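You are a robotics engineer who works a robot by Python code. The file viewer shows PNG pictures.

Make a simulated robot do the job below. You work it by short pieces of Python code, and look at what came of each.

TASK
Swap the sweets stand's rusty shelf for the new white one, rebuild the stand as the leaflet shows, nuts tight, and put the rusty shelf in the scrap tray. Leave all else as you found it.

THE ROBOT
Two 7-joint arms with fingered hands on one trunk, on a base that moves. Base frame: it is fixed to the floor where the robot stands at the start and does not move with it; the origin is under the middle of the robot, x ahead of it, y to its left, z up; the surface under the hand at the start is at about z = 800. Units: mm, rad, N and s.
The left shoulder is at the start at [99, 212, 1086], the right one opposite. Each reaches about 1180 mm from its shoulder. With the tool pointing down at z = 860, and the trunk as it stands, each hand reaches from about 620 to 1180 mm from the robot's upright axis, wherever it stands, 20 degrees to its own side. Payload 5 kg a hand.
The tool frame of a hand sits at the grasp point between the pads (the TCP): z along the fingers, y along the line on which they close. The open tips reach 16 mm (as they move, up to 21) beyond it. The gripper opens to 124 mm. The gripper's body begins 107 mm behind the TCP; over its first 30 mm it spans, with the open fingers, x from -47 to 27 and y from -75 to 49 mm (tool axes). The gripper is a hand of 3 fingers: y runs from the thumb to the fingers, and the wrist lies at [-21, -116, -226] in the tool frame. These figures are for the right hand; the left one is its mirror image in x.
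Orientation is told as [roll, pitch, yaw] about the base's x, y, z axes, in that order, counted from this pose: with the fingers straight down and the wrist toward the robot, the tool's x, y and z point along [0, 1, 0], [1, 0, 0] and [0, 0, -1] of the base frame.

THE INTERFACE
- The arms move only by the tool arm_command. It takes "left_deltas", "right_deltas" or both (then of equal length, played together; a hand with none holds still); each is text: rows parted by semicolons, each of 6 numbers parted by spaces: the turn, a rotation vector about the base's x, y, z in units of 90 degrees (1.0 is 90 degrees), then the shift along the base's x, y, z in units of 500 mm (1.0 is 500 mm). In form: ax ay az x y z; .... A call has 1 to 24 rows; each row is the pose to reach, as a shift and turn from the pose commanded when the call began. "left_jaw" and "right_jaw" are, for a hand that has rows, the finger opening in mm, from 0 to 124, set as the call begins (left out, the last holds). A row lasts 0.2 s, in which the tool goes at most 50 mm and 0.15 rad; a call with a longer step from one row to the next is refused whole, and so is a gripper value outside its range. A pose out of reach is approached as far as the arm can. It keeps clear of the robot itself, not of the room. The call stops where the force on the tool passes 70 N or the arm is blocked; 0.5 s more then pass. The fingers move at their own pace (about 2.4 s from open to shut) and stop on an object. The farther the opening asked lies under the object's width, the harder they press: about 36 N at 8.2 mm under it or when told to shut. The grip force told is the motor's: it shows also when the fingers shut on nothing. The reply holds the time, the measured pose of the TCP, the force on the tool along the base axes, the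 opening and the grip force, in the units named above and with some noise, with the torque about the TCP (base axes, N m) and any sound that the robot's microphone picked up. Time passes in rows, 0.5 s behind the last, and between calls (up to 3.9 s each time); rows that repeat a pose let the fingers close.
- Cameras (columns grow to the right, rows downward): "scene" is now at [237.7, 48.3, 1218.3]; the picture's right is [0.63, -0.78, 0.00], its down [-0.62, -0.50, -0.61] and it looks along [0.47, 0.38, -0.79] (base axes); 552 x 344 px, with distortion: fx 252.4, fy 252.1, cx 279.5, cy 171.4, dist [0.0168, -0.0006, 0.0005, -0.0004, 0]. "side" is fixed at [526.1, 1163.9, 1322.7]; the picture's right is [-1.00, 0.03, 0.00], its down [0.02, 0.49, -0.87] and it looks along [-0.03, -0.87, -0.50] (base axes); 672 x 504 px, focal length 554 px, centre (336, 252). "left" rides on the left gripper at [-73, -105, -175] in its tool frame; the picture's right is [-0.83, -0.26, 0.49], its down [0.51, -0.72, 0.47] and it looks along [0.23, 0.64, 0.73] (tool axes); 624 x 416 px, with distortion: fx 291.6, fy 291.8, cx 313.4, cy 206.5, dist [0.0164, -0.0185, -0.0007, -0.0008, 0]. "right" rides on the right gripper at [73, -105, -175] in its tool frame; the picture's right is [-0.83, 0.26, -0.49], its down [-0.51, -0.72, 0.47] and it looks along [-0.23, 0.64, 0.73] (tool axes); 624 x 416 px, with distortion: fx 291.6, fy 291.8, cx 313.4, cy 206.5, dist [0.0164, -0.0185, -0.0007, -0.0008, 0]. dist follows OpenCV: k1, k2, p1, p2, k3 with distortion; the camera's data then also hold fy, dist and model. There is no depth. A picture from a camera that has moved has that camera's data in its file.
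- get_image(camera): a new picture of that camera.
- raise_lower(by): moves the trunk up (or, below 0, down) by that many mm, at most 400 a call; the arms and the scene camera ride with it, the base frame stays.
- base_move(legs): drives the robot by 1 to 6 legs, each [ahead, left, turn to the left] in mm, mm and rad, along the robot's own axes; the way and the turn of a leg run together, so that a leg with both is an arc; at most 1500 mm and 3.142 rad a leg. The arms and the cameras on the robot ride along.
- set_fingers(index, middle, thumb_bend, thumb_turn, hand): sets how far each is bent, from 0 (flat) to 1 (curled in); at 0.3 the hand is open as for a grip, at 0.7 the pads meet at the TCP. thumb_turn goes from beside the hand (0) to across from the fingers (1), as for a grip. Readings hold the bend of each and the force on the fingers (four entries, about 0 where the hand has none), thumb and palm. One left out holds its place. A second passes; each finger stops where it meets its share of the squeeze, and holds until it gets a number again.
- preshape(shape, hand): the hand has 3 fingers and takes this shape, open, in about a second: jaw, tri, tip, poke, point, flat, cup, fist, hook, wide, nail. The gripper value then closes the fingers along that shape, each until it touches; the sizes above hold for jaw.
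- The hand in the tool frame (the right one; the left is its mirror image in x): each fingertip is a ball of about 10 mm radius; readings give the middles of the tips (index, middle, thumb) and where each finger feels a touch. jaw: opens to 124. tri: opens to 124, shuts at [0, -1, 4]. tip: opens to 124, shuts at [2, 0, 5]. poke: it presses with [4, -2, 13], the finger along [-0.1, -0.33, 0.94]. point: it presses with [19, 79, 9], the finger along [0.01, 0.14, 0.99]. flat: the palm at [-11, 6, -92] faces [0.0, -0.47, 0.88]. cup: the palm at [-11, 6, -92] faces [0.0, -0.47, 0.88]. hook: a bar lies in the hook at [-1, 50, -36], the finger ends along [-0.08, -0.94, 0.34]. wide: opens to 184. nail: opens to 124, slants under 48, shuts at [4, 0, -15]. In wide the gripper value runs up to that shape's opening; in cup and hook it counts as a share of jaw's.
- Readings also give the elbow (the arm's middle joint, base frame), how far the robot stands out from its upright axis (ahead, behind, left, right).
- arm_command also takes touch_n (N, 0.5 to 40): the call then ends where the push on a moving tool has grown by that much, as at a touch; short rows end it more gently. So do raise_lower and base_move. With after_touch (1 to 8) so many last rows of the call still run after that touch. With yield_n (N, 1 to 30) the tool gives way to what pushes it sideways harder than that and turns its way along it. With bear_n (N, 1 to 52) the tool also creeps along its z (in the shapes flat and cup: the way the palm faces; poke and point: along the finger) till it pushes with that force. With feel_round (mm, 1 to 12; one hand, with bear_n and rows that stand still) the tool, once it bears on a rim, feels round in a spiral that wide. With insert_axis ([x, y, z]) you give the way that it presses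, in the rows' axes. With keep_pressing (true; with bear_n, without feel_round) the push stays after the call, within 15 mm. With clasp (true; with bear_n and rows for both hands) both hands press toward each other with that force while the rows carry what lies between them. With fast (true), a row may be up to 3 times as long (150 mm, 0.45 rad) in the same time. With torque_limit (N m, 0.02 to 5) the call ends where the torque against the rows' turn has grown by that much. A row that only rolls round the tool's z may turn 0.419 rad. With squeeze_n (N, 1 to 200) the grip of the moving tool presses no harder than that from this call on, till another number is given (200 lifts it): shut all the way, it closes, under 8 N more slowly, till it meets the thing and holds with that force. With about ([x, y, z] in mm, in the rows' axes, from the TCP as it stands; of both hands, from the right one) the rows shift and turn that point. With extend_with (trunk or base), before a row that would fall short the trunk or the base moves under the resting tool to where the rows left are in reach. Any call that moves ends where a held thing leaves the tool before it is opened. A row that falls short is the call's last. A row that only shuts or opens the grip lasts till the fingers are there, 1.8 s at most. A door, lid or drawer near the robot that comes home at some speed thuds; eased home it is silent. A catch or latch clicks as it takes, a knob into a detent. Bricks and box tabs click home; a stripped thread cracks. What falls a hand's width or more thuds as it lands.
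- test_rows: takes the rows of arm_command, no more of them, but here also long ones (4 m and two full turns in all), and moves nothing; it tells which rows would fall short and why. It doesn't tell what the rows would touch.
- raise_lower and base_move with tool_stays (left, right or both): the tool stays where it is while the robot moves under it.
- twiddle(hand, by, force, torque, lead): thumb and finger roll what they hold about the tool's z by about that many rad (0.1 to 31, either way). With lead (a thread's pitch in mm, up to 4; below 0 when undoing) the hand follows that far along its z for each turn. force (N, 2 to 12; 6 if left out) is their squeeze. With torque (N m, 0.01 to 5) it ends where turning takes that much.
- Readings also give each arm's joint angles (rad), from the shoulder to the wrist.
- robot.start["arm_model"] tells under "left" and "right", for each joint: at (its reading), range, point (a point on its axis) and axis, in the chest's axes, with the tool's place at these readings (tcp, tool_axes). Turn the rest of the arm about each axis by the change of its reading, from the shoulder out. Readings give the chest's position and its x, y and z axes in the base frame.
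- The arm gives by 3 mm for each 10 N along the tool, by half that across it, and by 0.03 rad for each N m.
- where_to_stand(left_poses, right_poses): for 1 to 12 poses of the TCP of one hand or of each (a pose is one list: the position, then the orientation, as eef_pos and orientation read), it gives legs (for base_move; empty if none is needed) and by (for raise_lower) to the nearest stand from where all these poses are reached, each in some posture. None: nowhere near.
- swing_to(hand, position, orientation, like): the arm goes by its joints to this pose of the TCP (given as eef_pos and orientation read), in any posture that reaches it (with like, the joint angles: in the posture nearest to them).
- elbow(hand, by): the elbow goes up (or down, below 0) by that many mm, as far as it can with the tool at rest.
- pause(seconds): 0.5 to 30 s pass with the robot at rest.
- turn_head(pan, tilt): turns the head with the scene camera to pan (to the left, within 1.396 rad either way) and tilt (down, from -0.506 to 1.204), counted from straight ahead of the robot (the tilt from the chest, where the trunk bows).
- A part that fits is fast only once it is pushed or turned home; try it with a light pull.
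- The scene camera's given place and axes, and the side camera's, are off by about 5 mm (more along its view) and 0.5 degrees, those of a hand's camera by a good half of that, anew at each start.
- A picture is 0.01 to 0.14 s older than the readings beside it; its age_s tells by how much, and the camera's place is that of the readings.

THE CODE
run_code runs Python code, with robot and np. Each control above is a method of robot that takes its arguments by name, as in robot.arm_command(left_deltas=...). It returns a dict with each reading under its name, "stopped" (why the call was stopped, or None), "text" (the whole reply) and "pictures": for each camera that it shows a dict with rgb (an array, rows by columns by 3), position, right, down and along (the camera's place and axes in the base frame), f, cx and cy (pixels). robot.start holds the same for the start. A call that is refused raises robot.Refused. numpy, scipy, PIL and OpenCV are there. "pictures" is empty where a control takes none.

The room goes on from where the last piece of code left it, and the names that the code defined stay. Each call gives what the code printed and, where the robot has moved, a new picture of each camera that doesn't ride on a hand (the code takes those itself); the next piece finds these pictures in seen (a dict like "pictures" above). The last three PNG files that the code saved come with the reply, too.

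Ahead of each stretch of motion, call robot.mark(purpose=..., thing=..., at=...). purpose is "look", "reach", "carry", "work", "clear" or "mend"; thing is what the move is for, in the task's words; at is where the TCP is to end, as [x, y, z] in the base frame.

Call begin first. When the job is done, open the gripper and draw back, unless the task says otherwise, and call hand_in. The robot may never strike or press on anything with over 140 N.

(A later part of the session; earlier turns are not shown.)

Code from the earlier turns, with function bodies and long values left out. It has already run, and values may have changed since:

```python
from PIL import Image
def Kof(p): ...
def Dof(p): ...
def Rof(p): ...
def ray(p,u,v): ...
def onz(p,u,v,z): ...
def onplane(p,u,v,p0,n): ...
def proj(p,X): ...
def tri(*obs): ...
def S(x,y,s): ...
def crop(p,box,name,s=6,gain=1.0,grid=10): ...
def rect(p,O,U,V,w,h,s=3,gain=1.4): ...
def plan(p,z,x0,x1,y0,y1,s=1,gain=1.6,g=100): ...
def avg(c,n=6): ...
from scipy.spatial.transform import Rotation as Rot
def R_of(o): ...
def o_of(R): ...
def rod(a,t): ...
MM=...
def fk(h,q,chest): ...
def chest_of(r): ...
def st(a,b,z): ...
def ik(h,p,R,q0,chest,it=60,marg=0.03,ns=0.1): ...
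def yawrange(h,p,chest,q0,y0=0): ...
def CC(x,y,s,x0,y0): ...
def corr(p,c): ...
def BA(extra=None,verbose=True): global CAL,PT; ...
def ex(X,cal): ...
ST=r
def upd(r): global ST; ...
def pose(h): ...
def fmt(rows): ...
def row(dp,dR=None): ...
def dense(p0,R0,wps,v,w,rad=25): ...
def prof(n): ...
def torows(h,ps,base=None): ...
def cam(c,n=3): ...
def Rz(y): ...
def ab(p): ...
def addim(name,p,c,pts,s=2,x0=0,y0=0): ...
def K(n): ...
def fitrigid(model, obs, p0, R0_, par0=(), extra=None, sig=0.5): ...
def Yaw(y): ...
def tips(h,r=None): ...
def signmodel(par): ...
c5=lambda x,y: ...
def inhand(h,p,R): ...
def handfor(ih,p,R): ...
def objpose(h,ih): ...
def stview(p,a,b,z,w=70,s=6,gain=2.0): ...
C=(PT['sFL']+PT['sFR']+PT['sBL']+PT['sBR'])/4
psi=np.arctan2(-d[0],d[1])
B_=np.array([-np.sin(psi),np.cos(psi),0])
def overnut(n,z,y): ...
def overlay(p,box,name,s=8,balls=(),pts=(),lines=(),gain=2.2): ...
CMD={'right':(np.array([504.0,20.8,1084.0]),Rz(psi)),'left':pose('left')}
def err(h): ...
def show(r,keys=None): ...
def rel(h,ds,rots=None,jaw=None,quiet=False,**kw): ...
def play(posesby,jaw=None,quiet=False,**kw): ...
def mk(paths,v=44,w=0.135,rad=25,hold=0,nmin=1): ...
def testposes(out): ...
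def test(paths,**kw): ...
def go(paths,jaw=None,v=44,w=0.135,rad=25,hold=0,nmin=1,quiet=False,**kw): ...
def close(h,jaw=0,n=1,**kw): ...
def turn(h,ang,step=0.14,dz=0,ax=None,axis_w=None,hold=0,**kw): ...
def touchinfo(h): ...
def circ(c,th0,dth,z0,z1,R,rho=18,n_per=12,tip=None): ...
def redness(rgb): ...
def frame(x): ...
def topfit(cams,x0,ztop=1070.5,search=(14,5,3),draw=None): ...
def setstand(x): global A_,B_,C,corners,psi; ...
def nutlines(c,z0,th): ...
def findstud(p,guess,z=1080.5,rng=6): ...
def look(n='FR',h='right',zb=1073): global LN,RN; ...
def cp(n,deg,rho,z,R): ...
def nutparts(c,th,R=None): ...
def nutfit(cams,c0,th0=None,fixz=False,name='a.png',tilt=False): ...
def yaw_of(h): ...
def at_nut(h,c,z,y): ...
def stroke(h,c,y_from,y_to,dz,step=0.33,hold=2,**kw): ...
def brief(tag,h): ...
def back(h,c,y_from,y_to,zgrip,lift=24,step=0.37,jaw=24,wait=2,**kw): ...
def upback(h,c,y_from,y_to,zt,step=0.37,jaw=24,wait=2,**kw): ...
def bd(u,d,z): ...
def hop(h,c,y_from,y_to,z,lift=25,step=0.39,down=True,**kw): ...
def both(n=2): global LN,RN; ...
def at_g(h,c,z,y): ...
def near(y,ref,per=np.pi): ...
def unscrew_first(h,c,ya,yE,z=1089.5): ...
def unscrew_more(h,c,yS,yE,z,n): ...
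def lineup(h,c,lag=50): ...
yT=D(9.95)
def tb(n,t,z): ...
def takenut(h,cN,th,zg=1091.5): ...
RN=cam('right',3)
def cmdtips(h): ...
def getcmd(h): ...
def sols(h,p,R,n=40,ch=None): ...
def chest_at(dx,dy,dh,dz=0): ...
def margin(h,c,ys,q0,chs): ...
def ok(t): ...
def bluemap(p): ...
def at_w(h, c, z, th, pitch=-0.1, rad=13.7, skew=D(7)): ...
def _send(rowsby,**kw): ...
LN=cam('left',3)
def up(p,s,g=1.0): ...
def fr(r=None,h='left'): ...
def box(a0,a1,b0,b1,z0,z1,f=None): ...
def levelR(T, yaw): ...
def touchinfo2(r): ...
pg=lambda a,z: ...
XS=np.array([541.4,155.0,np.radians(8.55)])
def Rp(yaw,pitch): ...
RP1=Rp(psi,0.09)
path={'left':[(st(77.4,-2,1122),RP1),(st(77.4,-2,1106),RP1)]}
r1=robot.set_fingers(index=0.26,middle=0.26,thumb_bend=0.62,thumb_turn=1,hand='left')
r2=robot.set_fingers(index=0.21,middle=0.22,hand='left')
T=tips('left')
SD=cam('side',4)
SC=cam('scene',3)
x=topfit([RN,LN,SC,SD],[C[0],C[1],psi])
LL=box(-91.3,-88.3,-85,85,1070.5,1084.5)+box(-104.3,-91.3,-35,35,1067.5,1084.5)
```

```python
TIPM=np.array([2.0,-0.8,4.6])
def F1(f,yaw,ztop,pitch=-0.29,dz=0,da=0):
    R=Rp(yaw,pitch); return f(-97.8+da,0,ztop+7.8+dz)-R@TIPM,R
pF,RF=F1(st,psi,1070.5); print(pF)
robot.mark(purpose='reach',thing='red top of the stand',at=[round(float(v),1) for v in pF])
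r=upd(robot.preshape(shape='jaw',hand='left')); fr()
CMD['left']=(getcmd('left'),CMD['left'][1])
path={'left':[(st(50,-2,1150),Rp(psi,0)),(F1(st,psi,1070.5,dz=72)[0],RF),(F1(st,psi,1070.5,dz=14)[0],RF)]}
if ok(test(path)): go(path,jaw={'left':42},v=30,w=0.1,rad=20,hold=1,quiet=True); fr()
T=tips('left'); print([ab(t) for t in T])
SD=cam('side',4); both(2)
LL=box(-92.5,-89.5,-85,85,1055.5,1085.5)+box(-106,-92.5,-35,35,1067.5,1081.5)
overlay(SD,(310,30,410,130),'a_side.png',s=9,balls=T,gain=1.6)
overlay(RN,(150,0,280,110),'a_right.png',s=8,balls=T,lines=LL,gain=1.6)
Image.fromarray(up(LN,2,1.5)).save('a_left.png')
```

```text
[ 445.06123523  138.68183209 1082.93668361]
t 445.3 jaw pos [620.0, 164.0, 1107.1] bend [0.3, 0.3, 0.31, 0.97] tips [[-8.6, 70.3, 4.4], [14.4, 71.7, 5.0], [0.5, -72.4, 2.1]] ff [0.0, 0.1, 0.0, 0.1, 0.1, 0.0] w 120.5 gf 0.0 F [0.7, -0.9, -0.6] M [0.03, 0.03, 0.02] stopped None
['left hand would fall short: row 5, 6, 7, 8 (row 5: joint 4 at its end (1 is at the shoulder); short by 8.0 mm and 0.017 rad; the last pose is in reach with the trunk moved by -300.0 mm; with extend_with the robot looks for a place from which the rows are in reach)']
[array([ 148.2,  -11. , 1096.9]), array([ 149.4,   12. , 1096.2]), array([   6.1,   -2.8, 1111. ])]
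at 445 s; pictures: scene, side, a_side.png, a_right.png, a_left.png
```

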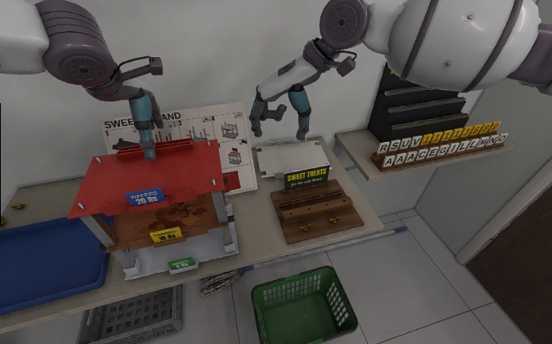

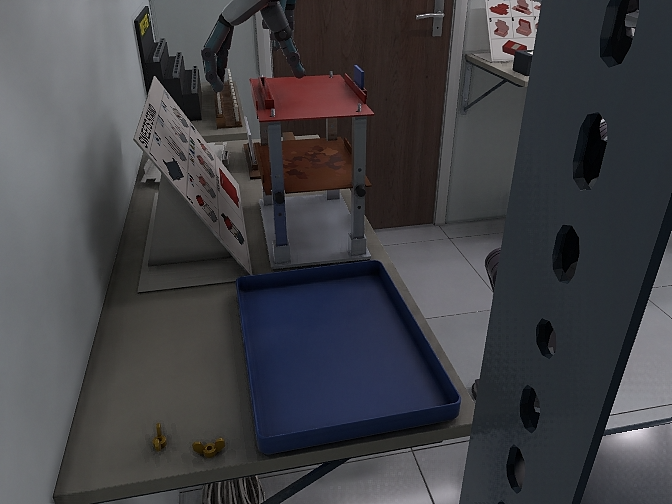

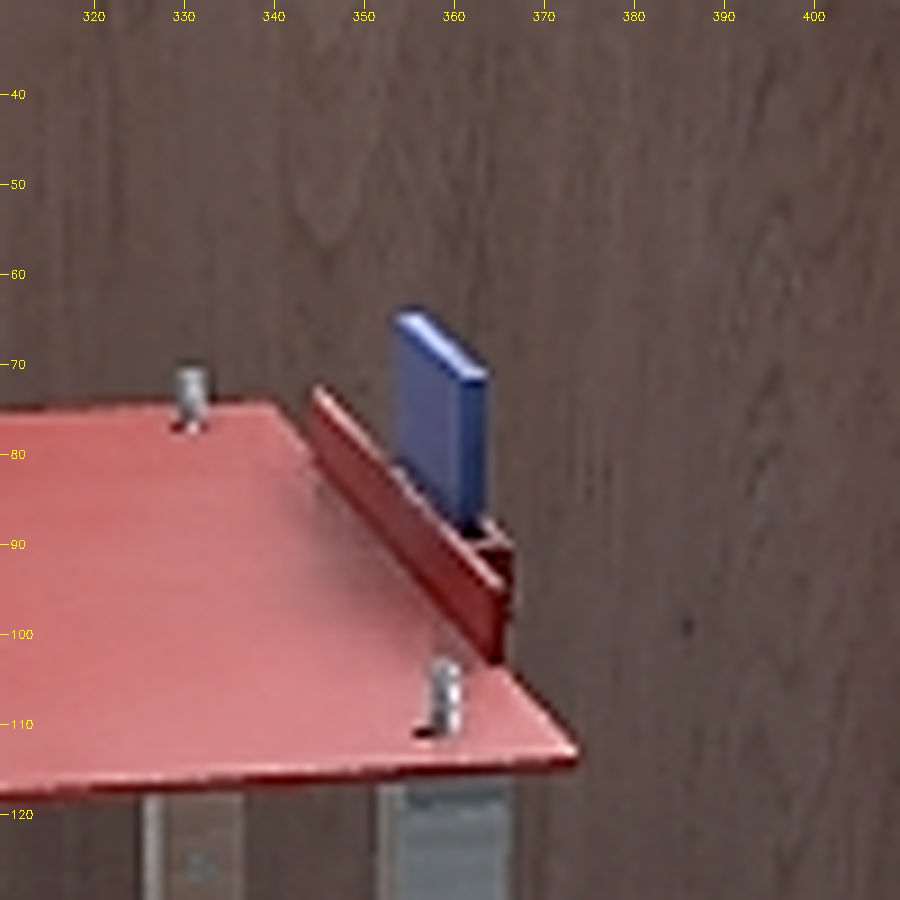

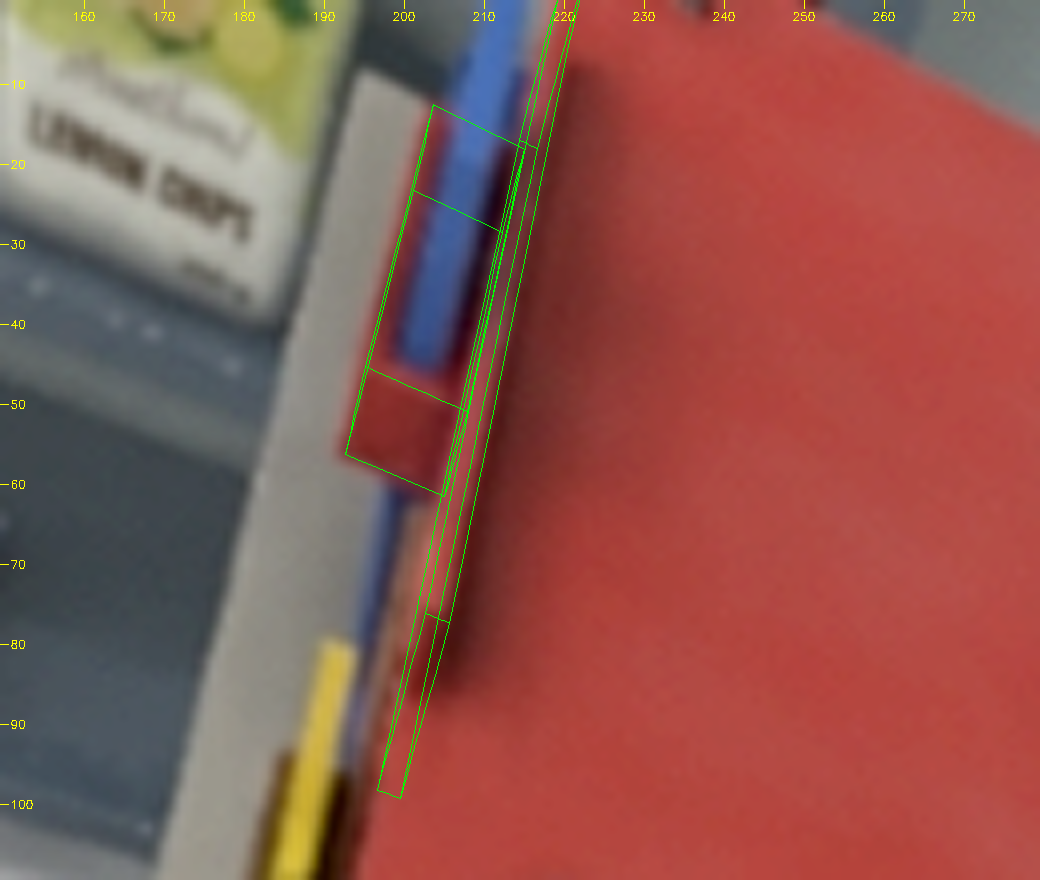

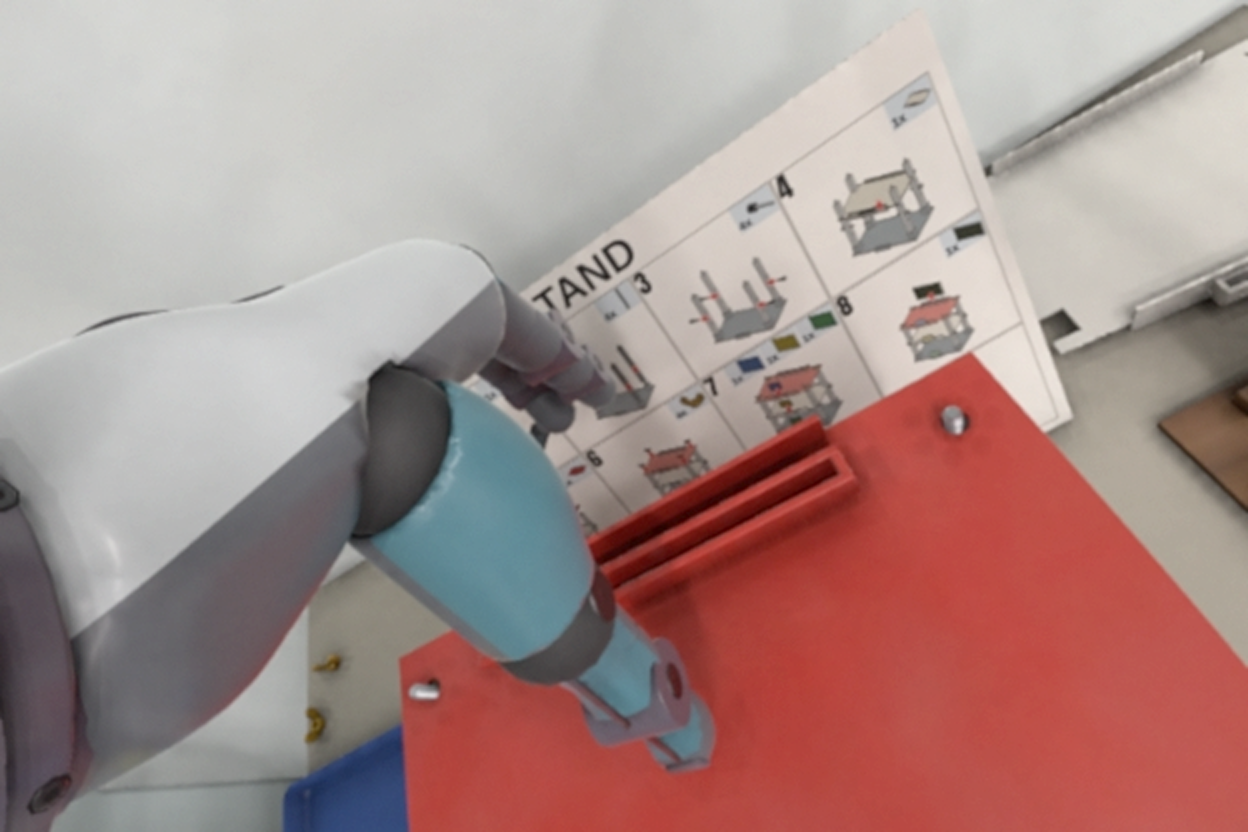

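```python
overlay(SD,(190,0,360,130),'a_side.png',s=7,balls=T,gain=1.6)
print(robot.start['arm_model']['left'])
```

```text
{'at': [0.92084, 1.72962, 0.34418, 2.29808, 1.67185, -1.46032, 0.7765], 'range': [[-1.15192, 2.96706], [-0.40143, 2.56563], [-2.56563, 2.56563], [0.03491, 2.51327], [-2.86234, 2.86234], [-2.00713, 2.00713], [-3.00197, 3.00197]], 'point': [[20.0, 127.9, 0.0], [20.0, 211.7, 0.0], [1.9, 353.4, 13.7], [-29.3, 682.2, 79.9], [18.6, 609.0, 196.6], [112.0, 399.9, 390.8], [164.6, 399.9, 374.9]], 'axis': [[0.0, -1.0, 0.0], [0.6052, 0.0, 0.7961], [0.1259, -0.9874, -0.0957], [0.9442, 0.1489, -0.2939], [-0.3111, 0.6963, -0.6468], [-0.2031, -0.7135, -0.6705], [-0.9571, 0.0, 0.2899]], 'slides': [False, False, False, False, False, False, False], 'tcp': [338.5, 378.5, 277.0], 'tool_axes': [[0.0, 1.0, -0.0003], [0.8075, 0.0002, 0.5899], [0.5899, -0.0002, -0.8075]]}
at 445 s; pictures: a_side.png
```

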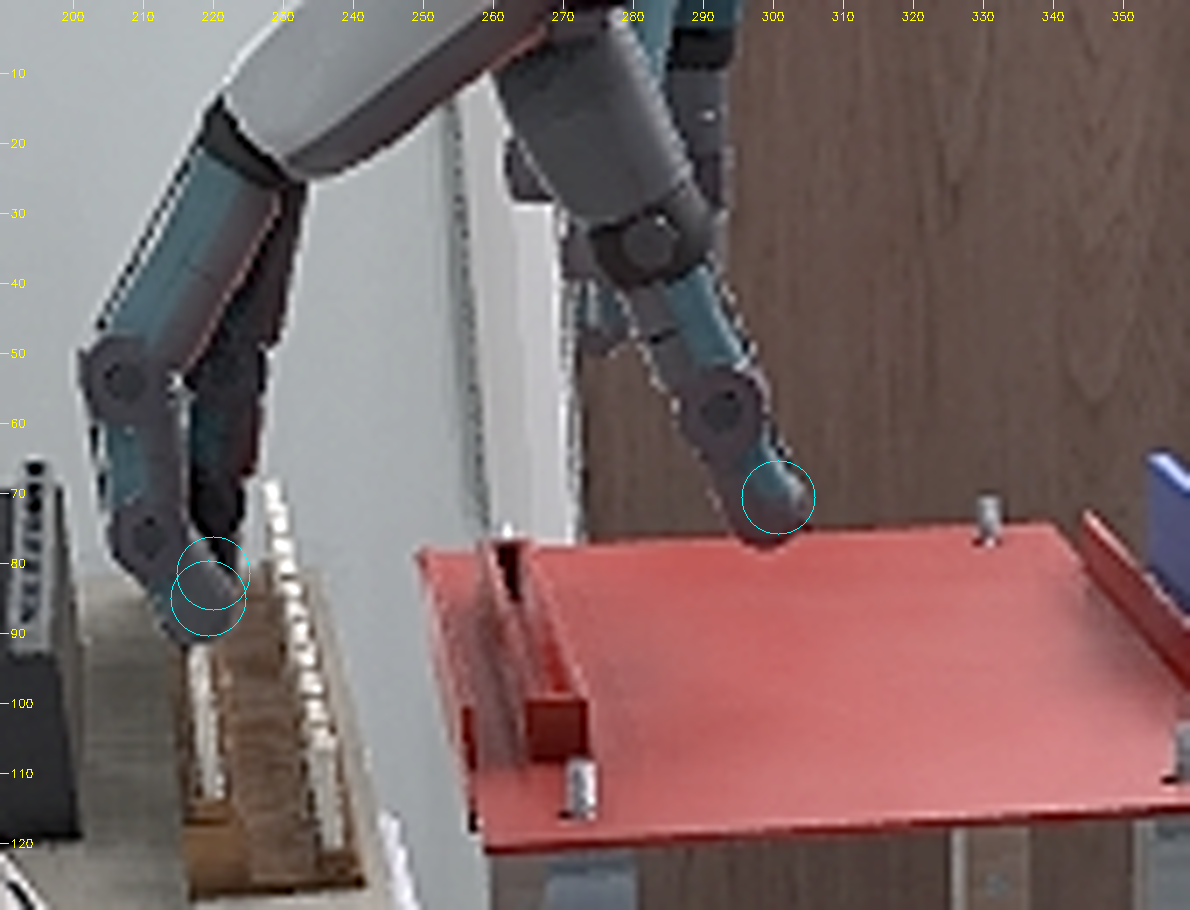

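```python
def chest_shift(dx,dy,dz=0):
    c,R=chest_of(ST); return (c+np.array([dx,dy,dz]),R)
def follow(h,q0,poses,ch,nsub=4):
    q=np.array(q0); out=[]; m=MM[h]['rng']
    p0,R0_,_,_=fk(h,q,ch)
    for p,R in poses:
        rv=Rot.from_matrix(R@R0_.T).as_rotvec(); worst=0
        for t in np.linspace(0,1,nsub+1)[1:]:
            q,ep,er,pts=ik(h,p0+(p-p0)*t,Rot.from_rotvec(rv*t).as_matrix()@R0_,q,ch,20,ns=0.03); worst=max(worst,ep)
        out.append((round(worst,1),round(float(np.min(np.minimum(q-m[:,0],m[:,1]-q))),2),q.copy(),pts[3])); p0,R0_=p,R
    return out
fP=lambda a,b,z: tb(790+a,385+b,z); fT=lambda a,b,z: tb(602+a,440+b,z)
seq=[F1(st,psi,1070.5,dz=72),F1(st,psi,1070.5),F1(st,psi,1070.5,pitch=-.15,dz=40),F1(fT,yT,1070.5,pitch=-.15,dz=40),F1(fP,yT,1070.5,pitch=-.15,dz=-100),F1(fP,yT,832,pitch=-.19),F1(fT,yT,1070.5,dz=40),F1(st,psi,1100),F1(st,psi,940),F1(st,psi,1110,pitch=-.15),F1(fT,yT,1110,pitch=-.15),F1(fT,yT,818)]
for d in ((-80,0),(-110,0),(-50,120),(0,200),(-40,200),(-70,100)):
    o=follow('left',ST['left_joint angles'],seq,chest_shift(*d))
    print(d,[(a,b) for a,b,q,e in o]); print('    ',o[1][2].round(2),o[1][3].round(0),o[5][2].round(2),o[5][3].round(0),o[-1][2].round(2),o[-1][3].round(0))
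```

```text
(-80, 0) [(np.float64(0.0), 0.1), (np.float64(0.0), 0.09), (np.float64(0.0), 0.16), (np.float64(0.0), 0.47), (np.float64(0.0), 0.47), (np.float64(0.0), 0.16), (np.float64(0.0), 0.41), (np.float64(0.0), 0.09), (np.float64(0.0), 0.16), (np.float64(0.0), 0.16), (np.float64(0.0), 0.47), (np.float64(0.0), 0.6)]
     [-0.59  2.24  0.81  2.42  0.61 -1.24  1.88] [ 136.  513. 1453.] [-0.99  2.09  0.7   1.5   0.49 -0.36  1.58] [ 115.  559. 1317.] [ 0.    1.08  0.13  1.91  0.53 -0.64  0.65] [-192.  565. 1074.]
(-110, 0) [(np.float64(0.0), 0.17), (np.float64(0.0), 0.17), (np.float64(0.0), 0.23), (np.float64(0.0), 0.53), (np.float64(0.0), 0.42), (np.float64(0.0), 0.13), (np.float64(0.0), 0.46), (np.float64(0.0), 0.16), (np.float64(0.0), 0.21), (np.float64(0.0), 0.23), (np.float64(0.0), 0.53), (np.float64(0.0), 0.65)]
     [-0.61  2.26  0.83  2.35  0.63 -1.2   1.86] [ 117.  506. 1452.] [-1.02  2.14  0.73  1.42  0.57 -0.33  1.52] [ 109.  544. 1312.] [ 0.16  1.27 -0.16  1.86  0.41 -0.55  0.96] [-170.  599. 1143.]
(-50, 120) [(np.float64(0.0), 0.05), (np.float64(0.0), 0.04), (np.float64(0.0), 0.09), (np.float64(0.0), 0.22), (np.float64(0.0), 0.48), (np.float64(0.0), 0.2), (np.float64(0.0), 0.15), (np.float64(8.7), 0.04), (np.float64(0.0), 0.03), (np.float64(0.0), 0.11), (np.float64(0.0), 0.22), (np.float64(0.0), 0.37)]
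     [-0.72  2.52  1.01  2.44  0.72 -1.47  2.08] [ 267.  532. 1461.] [-0.95  2.15  0.68  1.75  0.34 -0.61  1.81] [ 167.  664. 1330.] [-0.74  1.79  0.32  2.15 -0.17 -0.79  2.  ] [   6.  732. 1313.]
(0, 200) [(np.float64(47.7), 0.03), (np.float64(161.8), 0.03), (np.float64(64.5), 0.03), (np.float64(24.6), 0.03), (np.float64(0.0), 0.28), (np.float64(0.0), 0.27), (np.float64(23.0), 0.03), (np.float64(48.3), 0.05), (np.float64(0.0), 0.13), (np.float64(0.0), 0.11), (np.float64(23.6), 0.03), (np.float64(8.9), 0.19)]
     [-1.12  2.54  1.44  2.48  0.66 -1.78  1.92] [ 358.  604. 1316.] [-0.88  2.24  0.56  1.94  0.25 -0.79  2.02] [ 245.  721. 1357.] [ 0.1   1.26 -0.34  2.32 -0.04 -0.96  1.38] [ -75.  793. 1130.]
(-40, 200) [(np.float64(45.4), 0.03), (np.float64(163.8), 0.03), (np.float64(161.5), 0.03), (np.float64(0.0), 0.1), (np.float64(0.0), 0.41), (np.float64(0.0), 0.17), (np.float64(0.0), 0.03), (np.float64(160.4), 0.03), (np.float64(40.1), 0.03), (np.float64(35.8), 0.03), (np.float64(0.0), 0.1), (np.float64(0.0), 0.16)]
     [-1.12  2.54  1.73  2.43  0.56 -1.98  1.71] [ 318.  604. 1326.] [-0.98  2.23  0.71  1.84  0.33 -0.76  1.89] [ 210.  721. 1331.] [-0.99  1.88  0.57  2.25 -0.14 -1.    2.  ] [  63.  800. 1295.]
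(-70, 100) [(np.float64(0.0), 0.1), (np.float64(0.0), 0.09), (np.float64(0.0), 0.13), (np.float64(0.0), 0.29), (np.float64(0.0), 0.46), (np.float64(0.0), 0.18), (np.float64(0.0), 0.22), (np.float64(0.0), 0.05), (np.float64(0.0), 0.04), (np.float64(0.0), 0.13), (np.float64(0.0), 0.29), (np.float64(0.0), 0.4)]
     [-0.7   2.48  0.98  2.41  0.7  -1.41  2.03] [ 232.  531. 1460.] [-0.97  2.16  0.69  1.67  0.38 -0.55  1.76] [ 152.  641. 1327.] [-0.75  1.8   0.36  2.09 -0.15 -0.73  1.98] [ -12.  712. 1313.]
at 445 s; pictures: none, as the robot has not moved
```

```python
path={'left':[(st(70,-2,1150),Rp(psi,-0.05))]}
if ok(test(path)): go(path,jaw={'left':42},v=30,w=0.1,quiet=True); fr()
r=upd(robot.base_move(legs=[[-110,0,0]])); show(r); print(r['robot x, y, heading'])
for h in ('left','right'): CMD[h]=(getcmd(h),pose(h)[1])
SD=cam('side',3); both(3); SC=cam('scene',3)
x=topfit([RN,LN,SC],[C[0],C[1],psi]); x_=topfit([SD],[C[0],C[1],psi]); x_=topfit([RN],[C[0],C[1],psi]); x_=topfit([LN],[C[0],C[1],psi])
Image.fromarray(up(RN,2,1.5)).save('a_right.png')
```

```text
['every row is in reach']
t 446.2 jaw pos [611.8, 163.9, 1149.2] bend [0.44, 0.42, 0.37, 0.98] tips [[-8.4, 50.0, 4.4], [15.2, 53.4, 5.3], [-0.3, -56.1, 5.0]] ff [0.0, 0.0, 0.1, 0.0, 0.0, 0.0] w 93.4 gf 0.1 F [-0.2, 0.1, 0.4] M [0.0, -0.03, -0.03] stopped None
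t 448.1 stopped: None
left pos [505.9, 157.9, 1146.6] ori [0.0, -0.057, 0.148] err [-105.7   -5.7   -3.4] [ 0.001 -0.007 -0.001] F [0.4, -0.3, -0.2] M [-0.01, 0.02, 0.0] w 42.6 gf 0.0 q [-0.485, 2.297, 0.867, 2.072, 1.168, -1.035, 1.438]
right pos [484.0, -136.5, 1121.2] ori [0.002, -0.003, 1.347] err [-106.5   -5.4    1.2] [-0.005 -0.001 -0.   ] F [-0.5, -0.6, 0.1] M [0.03, 0.01, 0.0] w 81.4 gf 0.1 q [2.037, 0.864, -1.571, 1.84, 1.874, -1.007, -0.389]
[-200.1, -76.9, 0.042]
top fit [542.8 154.4] 8.51 n 131 med res 0.68 sd [0.23 0.18 0.1 ]
numpy/_core/fromnumeric.py:3860: RuntimeWarning: Mean of empty slice.
  return _methods._mean(a, axis=axis, dtype=dtype,
numpy/_core/_methods.py:144: RuntimeWarning: invalid value encountered in scalar divide
  ret = ret.dtype.type(ret / rcount)
top fit [ 687.9 -821. ] 8.45 n 0 med res nan sd [0. 0. 0.]
top fit [542.8 153.4] 8.07 n 27 med res 0.12 sd [0.33 0.45 0.15]
top fit [542.7 154.5] 8.63 n 58 med res 0.4 sd [0.23 0.18 0.1 ]
at 448 s; pictures: scene, side, a_right.png
```

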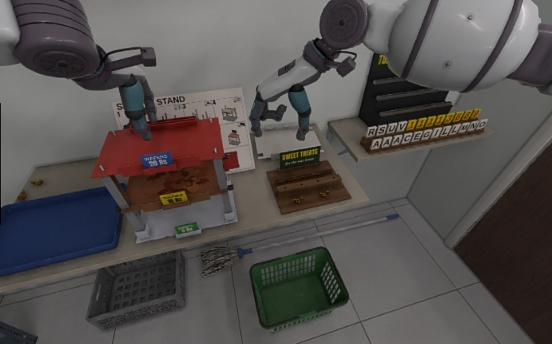

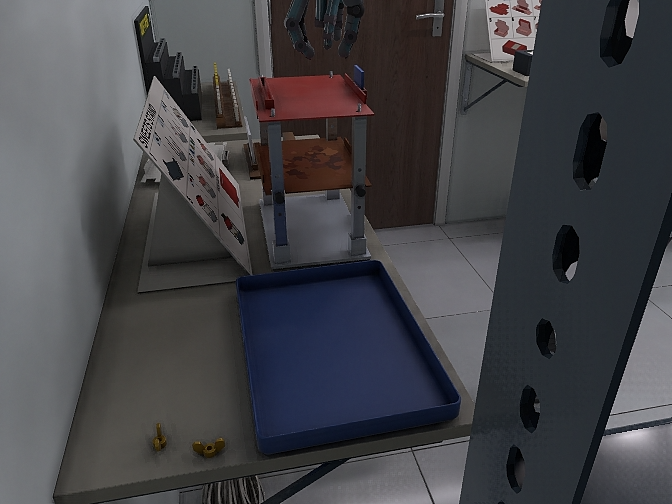

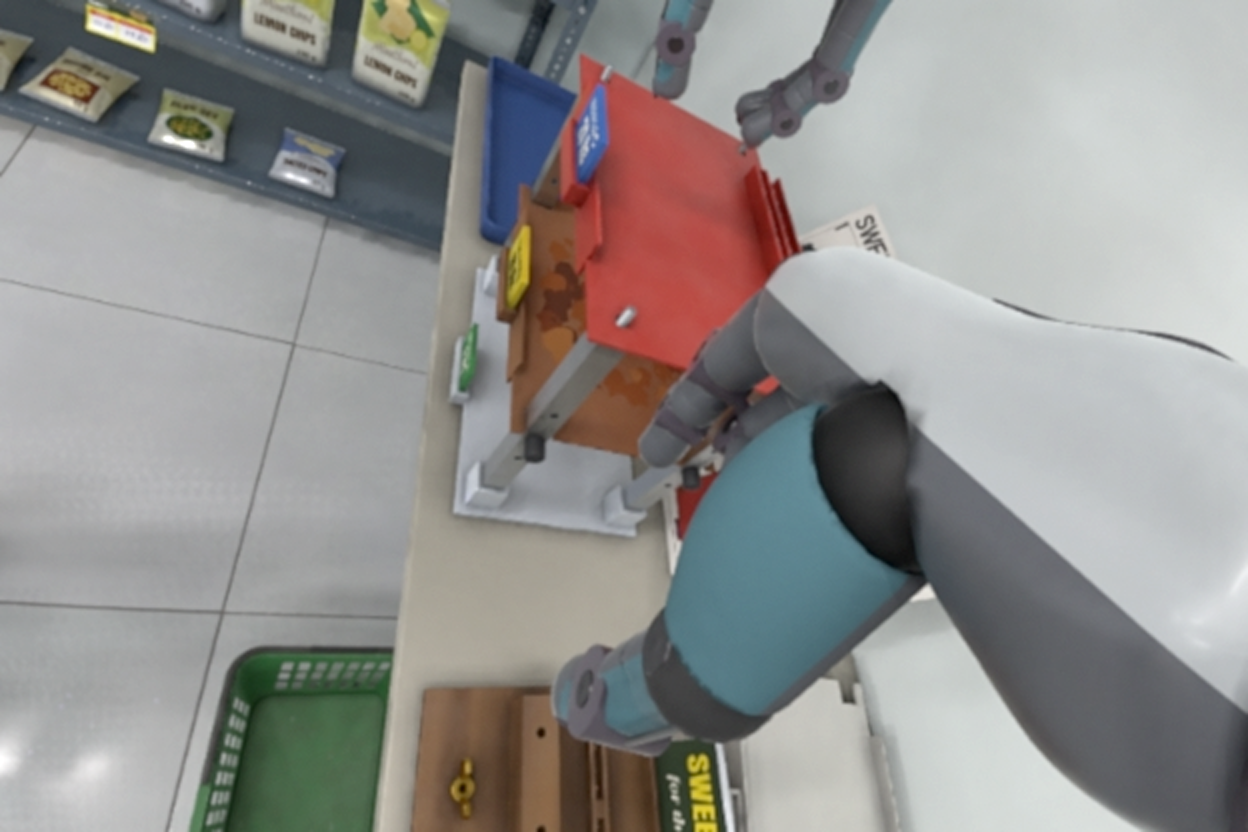

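```python
setstand(np.array([542.5,154.7,np.radians(8.52)]))
pF,RF=F1(st,psi,1070.5)
path={'left':[(F1(st,psi,1070.5,dz=62)[0],RF),(F1(st,psi,1070.5,dz=12)[0],RF)]}
if ok(test(path)): go(path,v=25,w=0.1,rad=10,hold=1,quiet=True); fr()
T=tips('left'); print([ab(t) for t in T])
SD=cam('side',4); both(2)
LL=box(-92.5,-89.5,-85,85,1055.5,1085.5)+box(-106,-92.5,-35,35,1067.5,1081.5)
overlay(SD,(310,30,410,130),'a_side.png',s=9,balls=T,gain=1.6)
overlay(RN,(240,20,350,150),'a_right.png',s=8,balls=T,lines=LL,gain=1.6)
overlay(LN,(150,100,450,400),'a_left.png',s=3,balls=T,lines=LL,gain=1.6)
```

```text
['every row is in reach']
t 449.6 jaw pos [443.5, 137.1, 1095.9] bend [0.57, 0.57, 0.56, 1.0] tips [[-9.4, 29.8, 4.9], [14.9, 29.9, 4.7], [-0.1, -31.5, 4.4]] ff [0.0, 0.1, 0.0, 0.0, 0.0, 0.0] w 42.6 gf 0.0 F [0.1, -0.6, -0.1] M [-0.01, -0.01, 0.01] stopped None
[array([ -70.5,  -12. , 1099.7]), array([ -70.6,   12.3, 1099.9]), array([-129.5,   -2.9, 1082.7])]
at 450 s; pictures: scene, side, a_side.png, a_right.png, a_left.png
```

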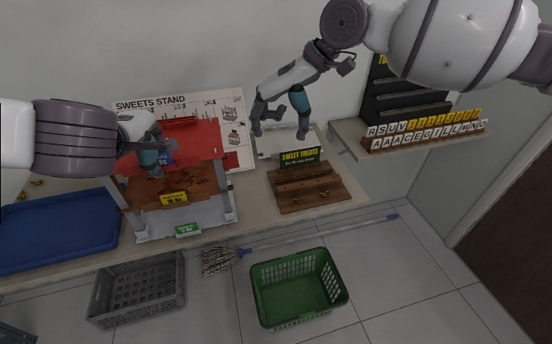

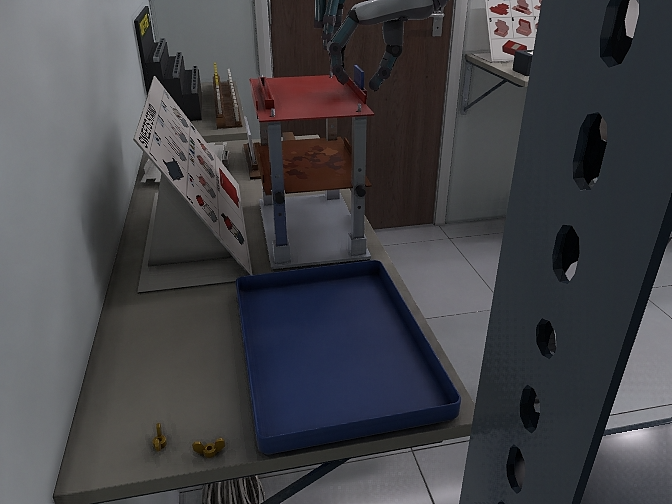

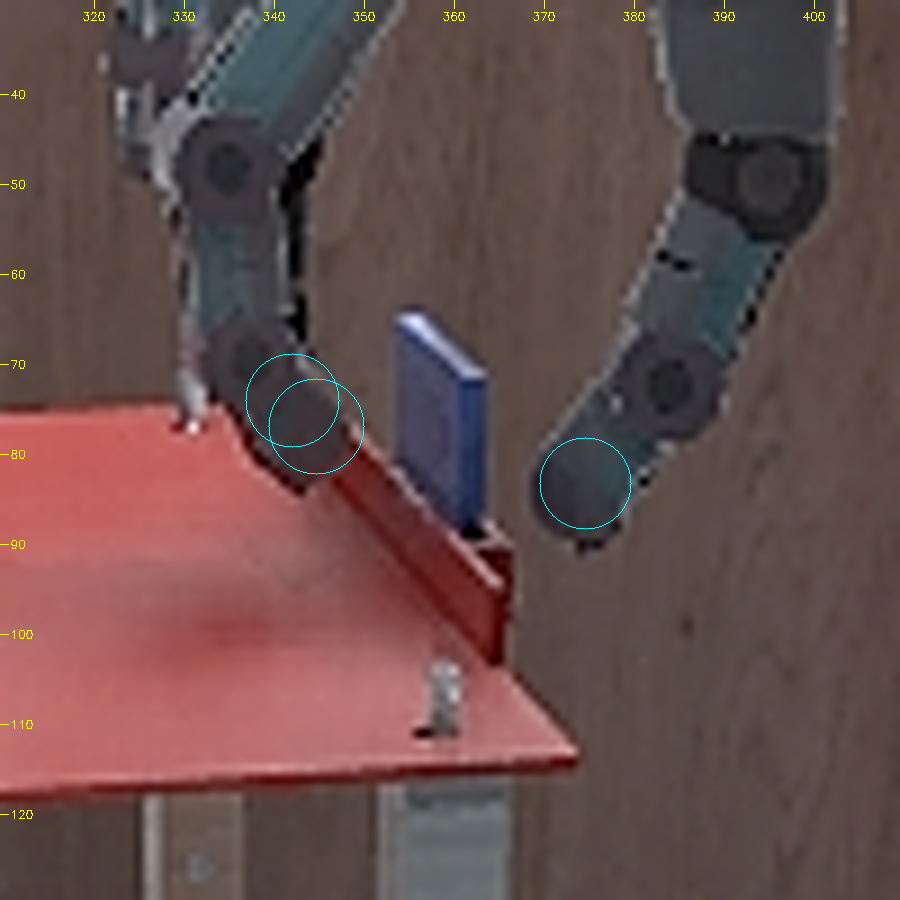

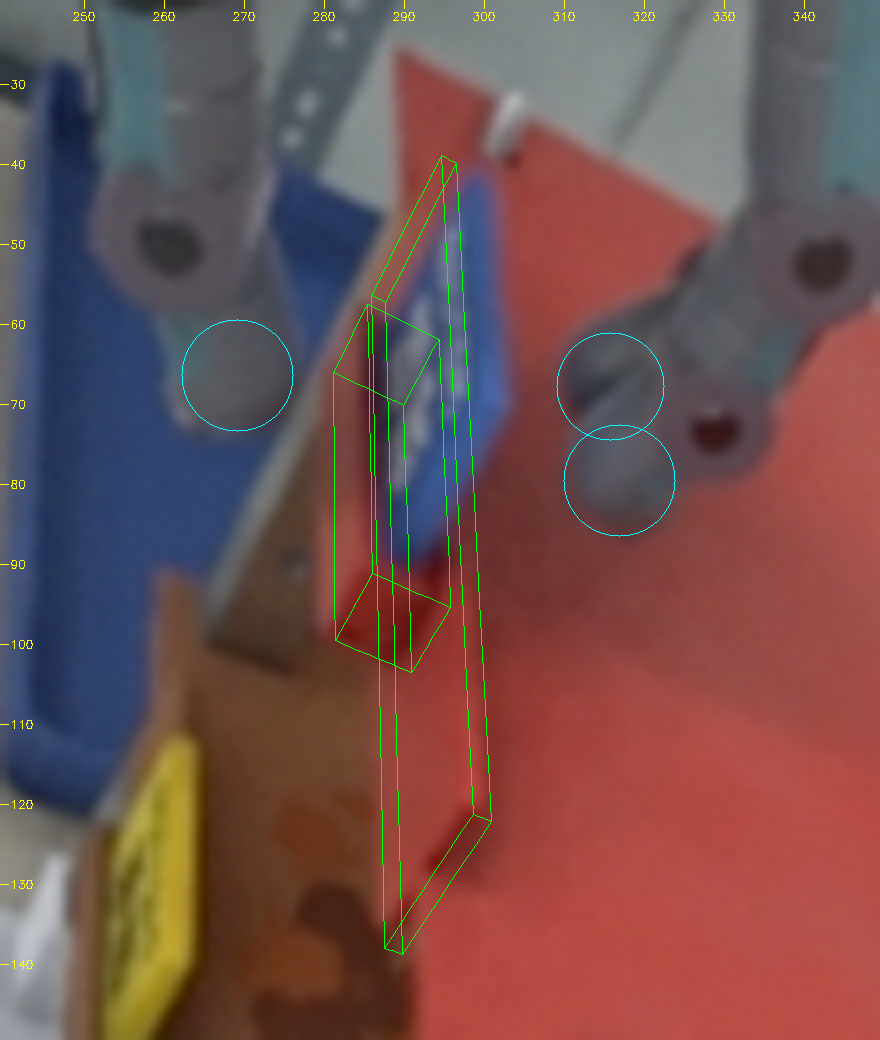

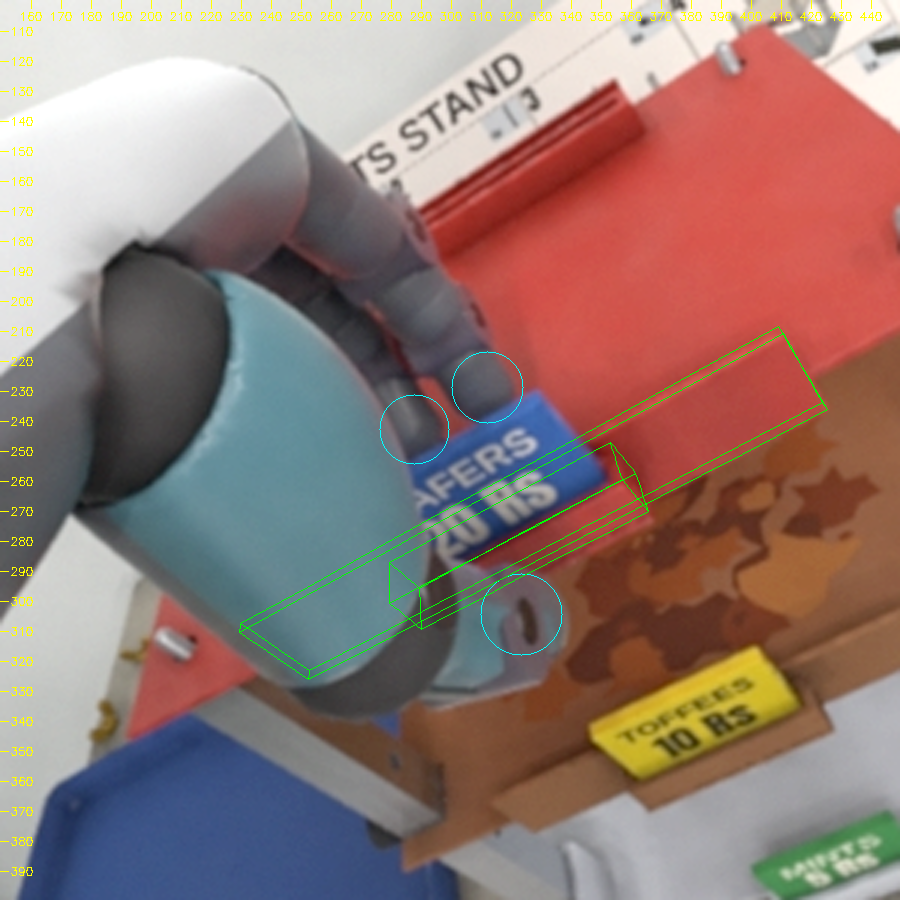

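```python
pF,RF=F1(st,psi,1070.5,da=-0.8,dz=0.3)
d=pF-CMD['left'][0]
r=rel('left',[d*t for t in (.3,.6,.8,.92,1)],jaw=28,touch_n=2,quiet=True); fr(); print([ab(t) for t in tips('left')])
r=rel('left',[[0,0,0]]*3,jaw=0,squeeze_n=200,quiet=True); fr(); print([ab(t) for t in tips('left')])
T=tips('left')
SD=cam('side',4); both(2)
overlay(SD,(240,30,410,130),'a_side.png',s=7,balls=T,gain=1.6)
overlay(RN,(240,20,350,150),'a_right.png',s=8,balls=T,lines=LL,gain=1.6)
```

```text
t 451.0 jaw pos [447.6, 137.8, 1083.3] bend [0.61, 0.61, 0.61, 1.0] tips [[-8.9, 23.2, 5.4], [14.7, 24.7, 5.4], [0.1, -25.4, 3.0]] ff [0.0, 0.0, 0.0, 0.0, 0.1, 0.0] w 27.6 gf 0.0 F [-0.4, -0.6, 0.6] M [-0.02, 0.03, 0.01] stopped None
[array([ -72.6,  -11.5, 1084.7]), array([ -71.1,   12.1, 1085.1]), array([-119.9,   -2.6, 1073.2])]
t 452.6 jaw pos [447.5, 137.8, 1083.0] bend [0.67, 0.67, 0.65, 1.0] tips [[-8.2, 13.9, 5.0], [15.8, 14.9, 6.2], [-0.2, -17.2, 3.5]] ff [21.1, 11.5, 0.0, 0.0, 32.7, 0.1] w 10.8 gf 35.9 F [-0.22, -0.09, 0.22] M [-0.03, 0.11, 0.01] stopped None
left_touch [[-8.6, 8.2, 2.4], [15.6, 8.0, 3.1], [-0.1, -9.3, 4.9]]
[array([ -81.7,  -10.8, 1082.1]), array([ -80.4,   13.2, 1081.3]), array([-112. ,   -2.9, 1074.8])]
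at 453 s; pictures: scene, side, a_side.png, a_right.png
```

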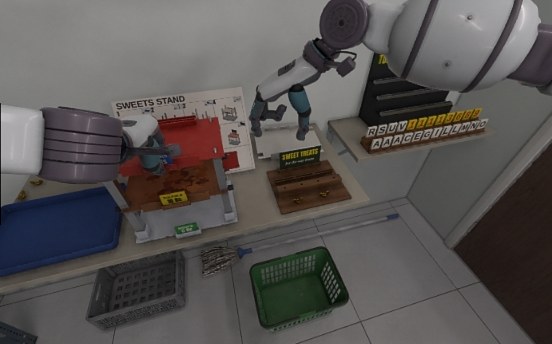

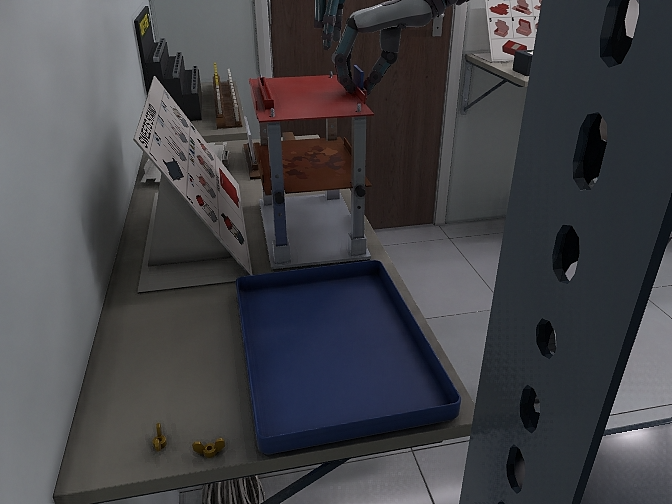

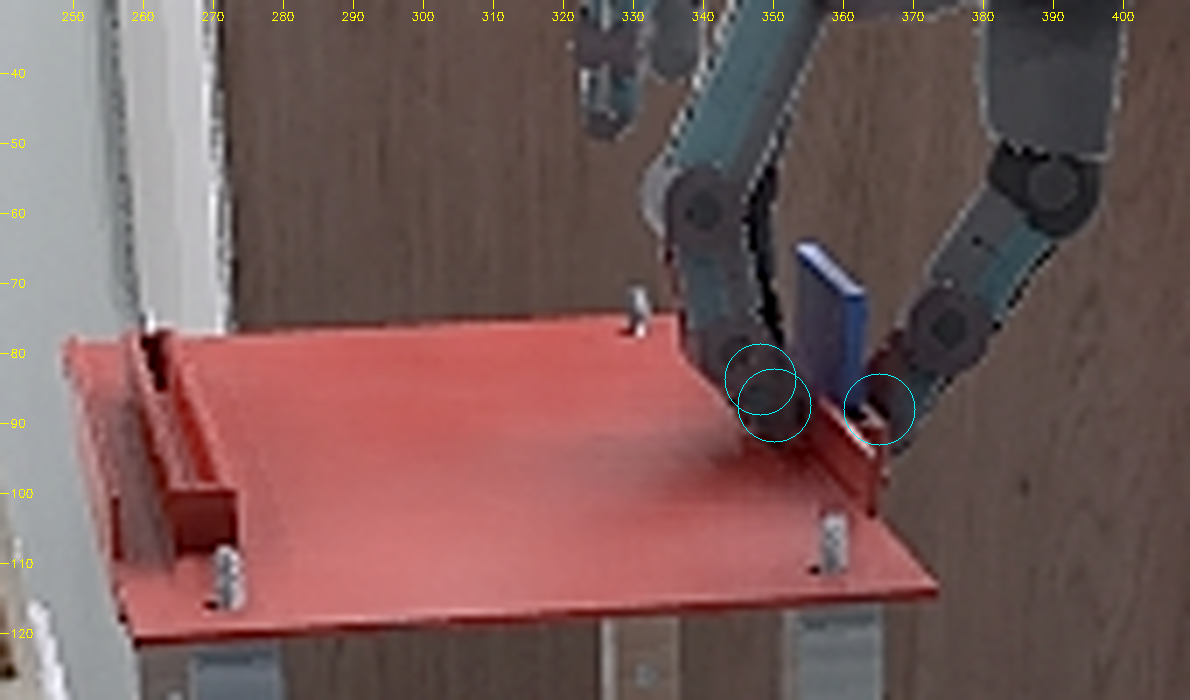

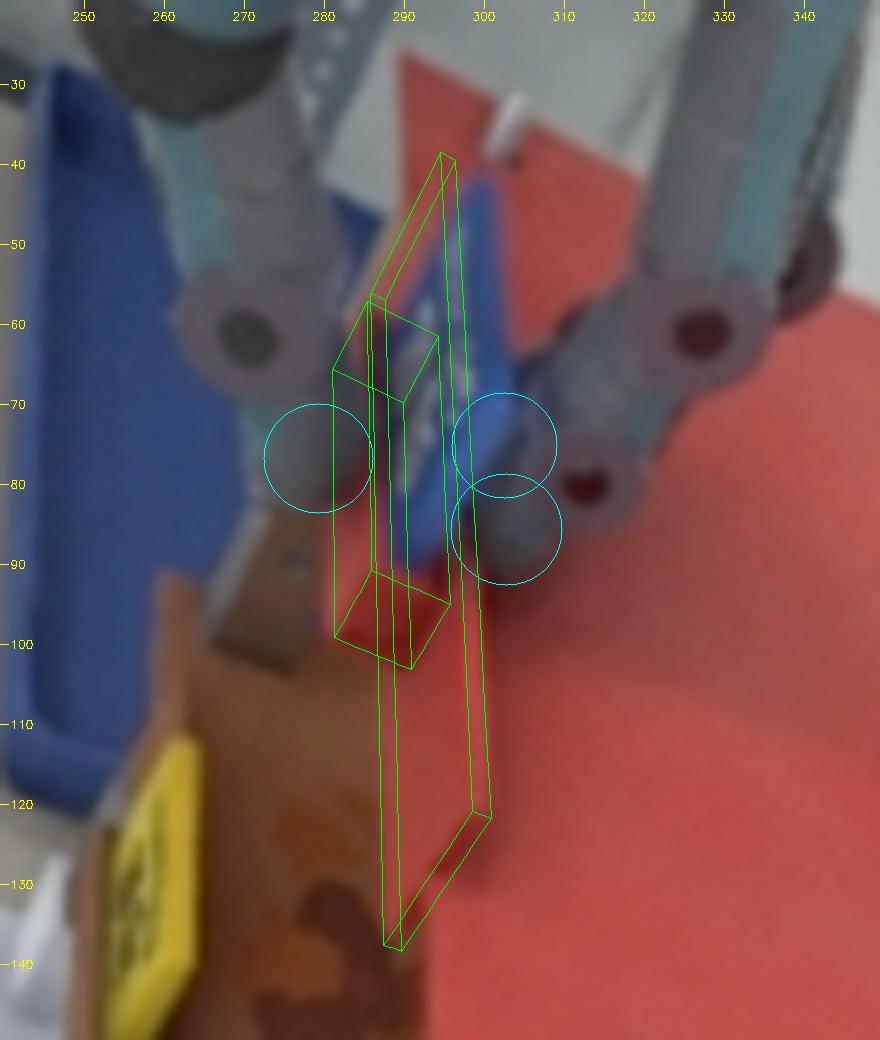

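```python
robot.mark(purpose='carry',thing='red top of the stand',at=[round(float(v),1) for v in F1(fP,yT,832)[0]])
def about(pR,c,dp,rv):
    dR=Rot.from_rotvec(rv).as_matrix(); return (c+dR@(pR[0]-c)+np.array(dp),dR@pR[1])
cF=st(-96.5,0,1078.3); G0=CMD['left']
ps=[about(G0,cF,[0,0,5*t],-B_*0.09*t) for t in (.25,.5,.75,1,1,1,1)]
print(o_of(ps[-1][1]))
play({'left':ps},quiet=True); fr(); print([ab(t) for t in tips('left')])
T=tips('left')
SD=cam('side',4); both(2)
overlay(SD,(240,30,410,130),'a_side.png',s=7,balls=T,gain=1.6)
overlay(RN,(240,20,400,200),'a_right.png',s=5,balls=T,gain=1.6)
```

```text
[-1.38777878e-17 -3.80000000e-01  1.48702052e-01]
t 454.1 jaw pos [445.2, 138.6, 1086.5] bend [0.66, 0.66, 0.65, 1.0] tips [[-2.8, 14.5, 5.3], [15.8, 14.9, 6.2], [2.8, -17.6, 2.9]] ff [25.7, 12.1, 0.0, 0.0, 37.2, 0.1] w 10.3 gf 36.1 F [-0.46, -0.22, -3.16] M [-0.06, 0.31, -0.08] stopped None
left_touch [[-3.3, 9.3, 3.7], [14.9, 9.0, 2.9], [2.7, -10.4, 5.1]]
[array([ -83.2,   -4.3, 1086.8]), array([ -82.5,   14.3, 1086.1]), array([-114. ,    1.3, 1077.4])]
at 454 s; pictures: scene, side, a_side.png, a_right.png
```

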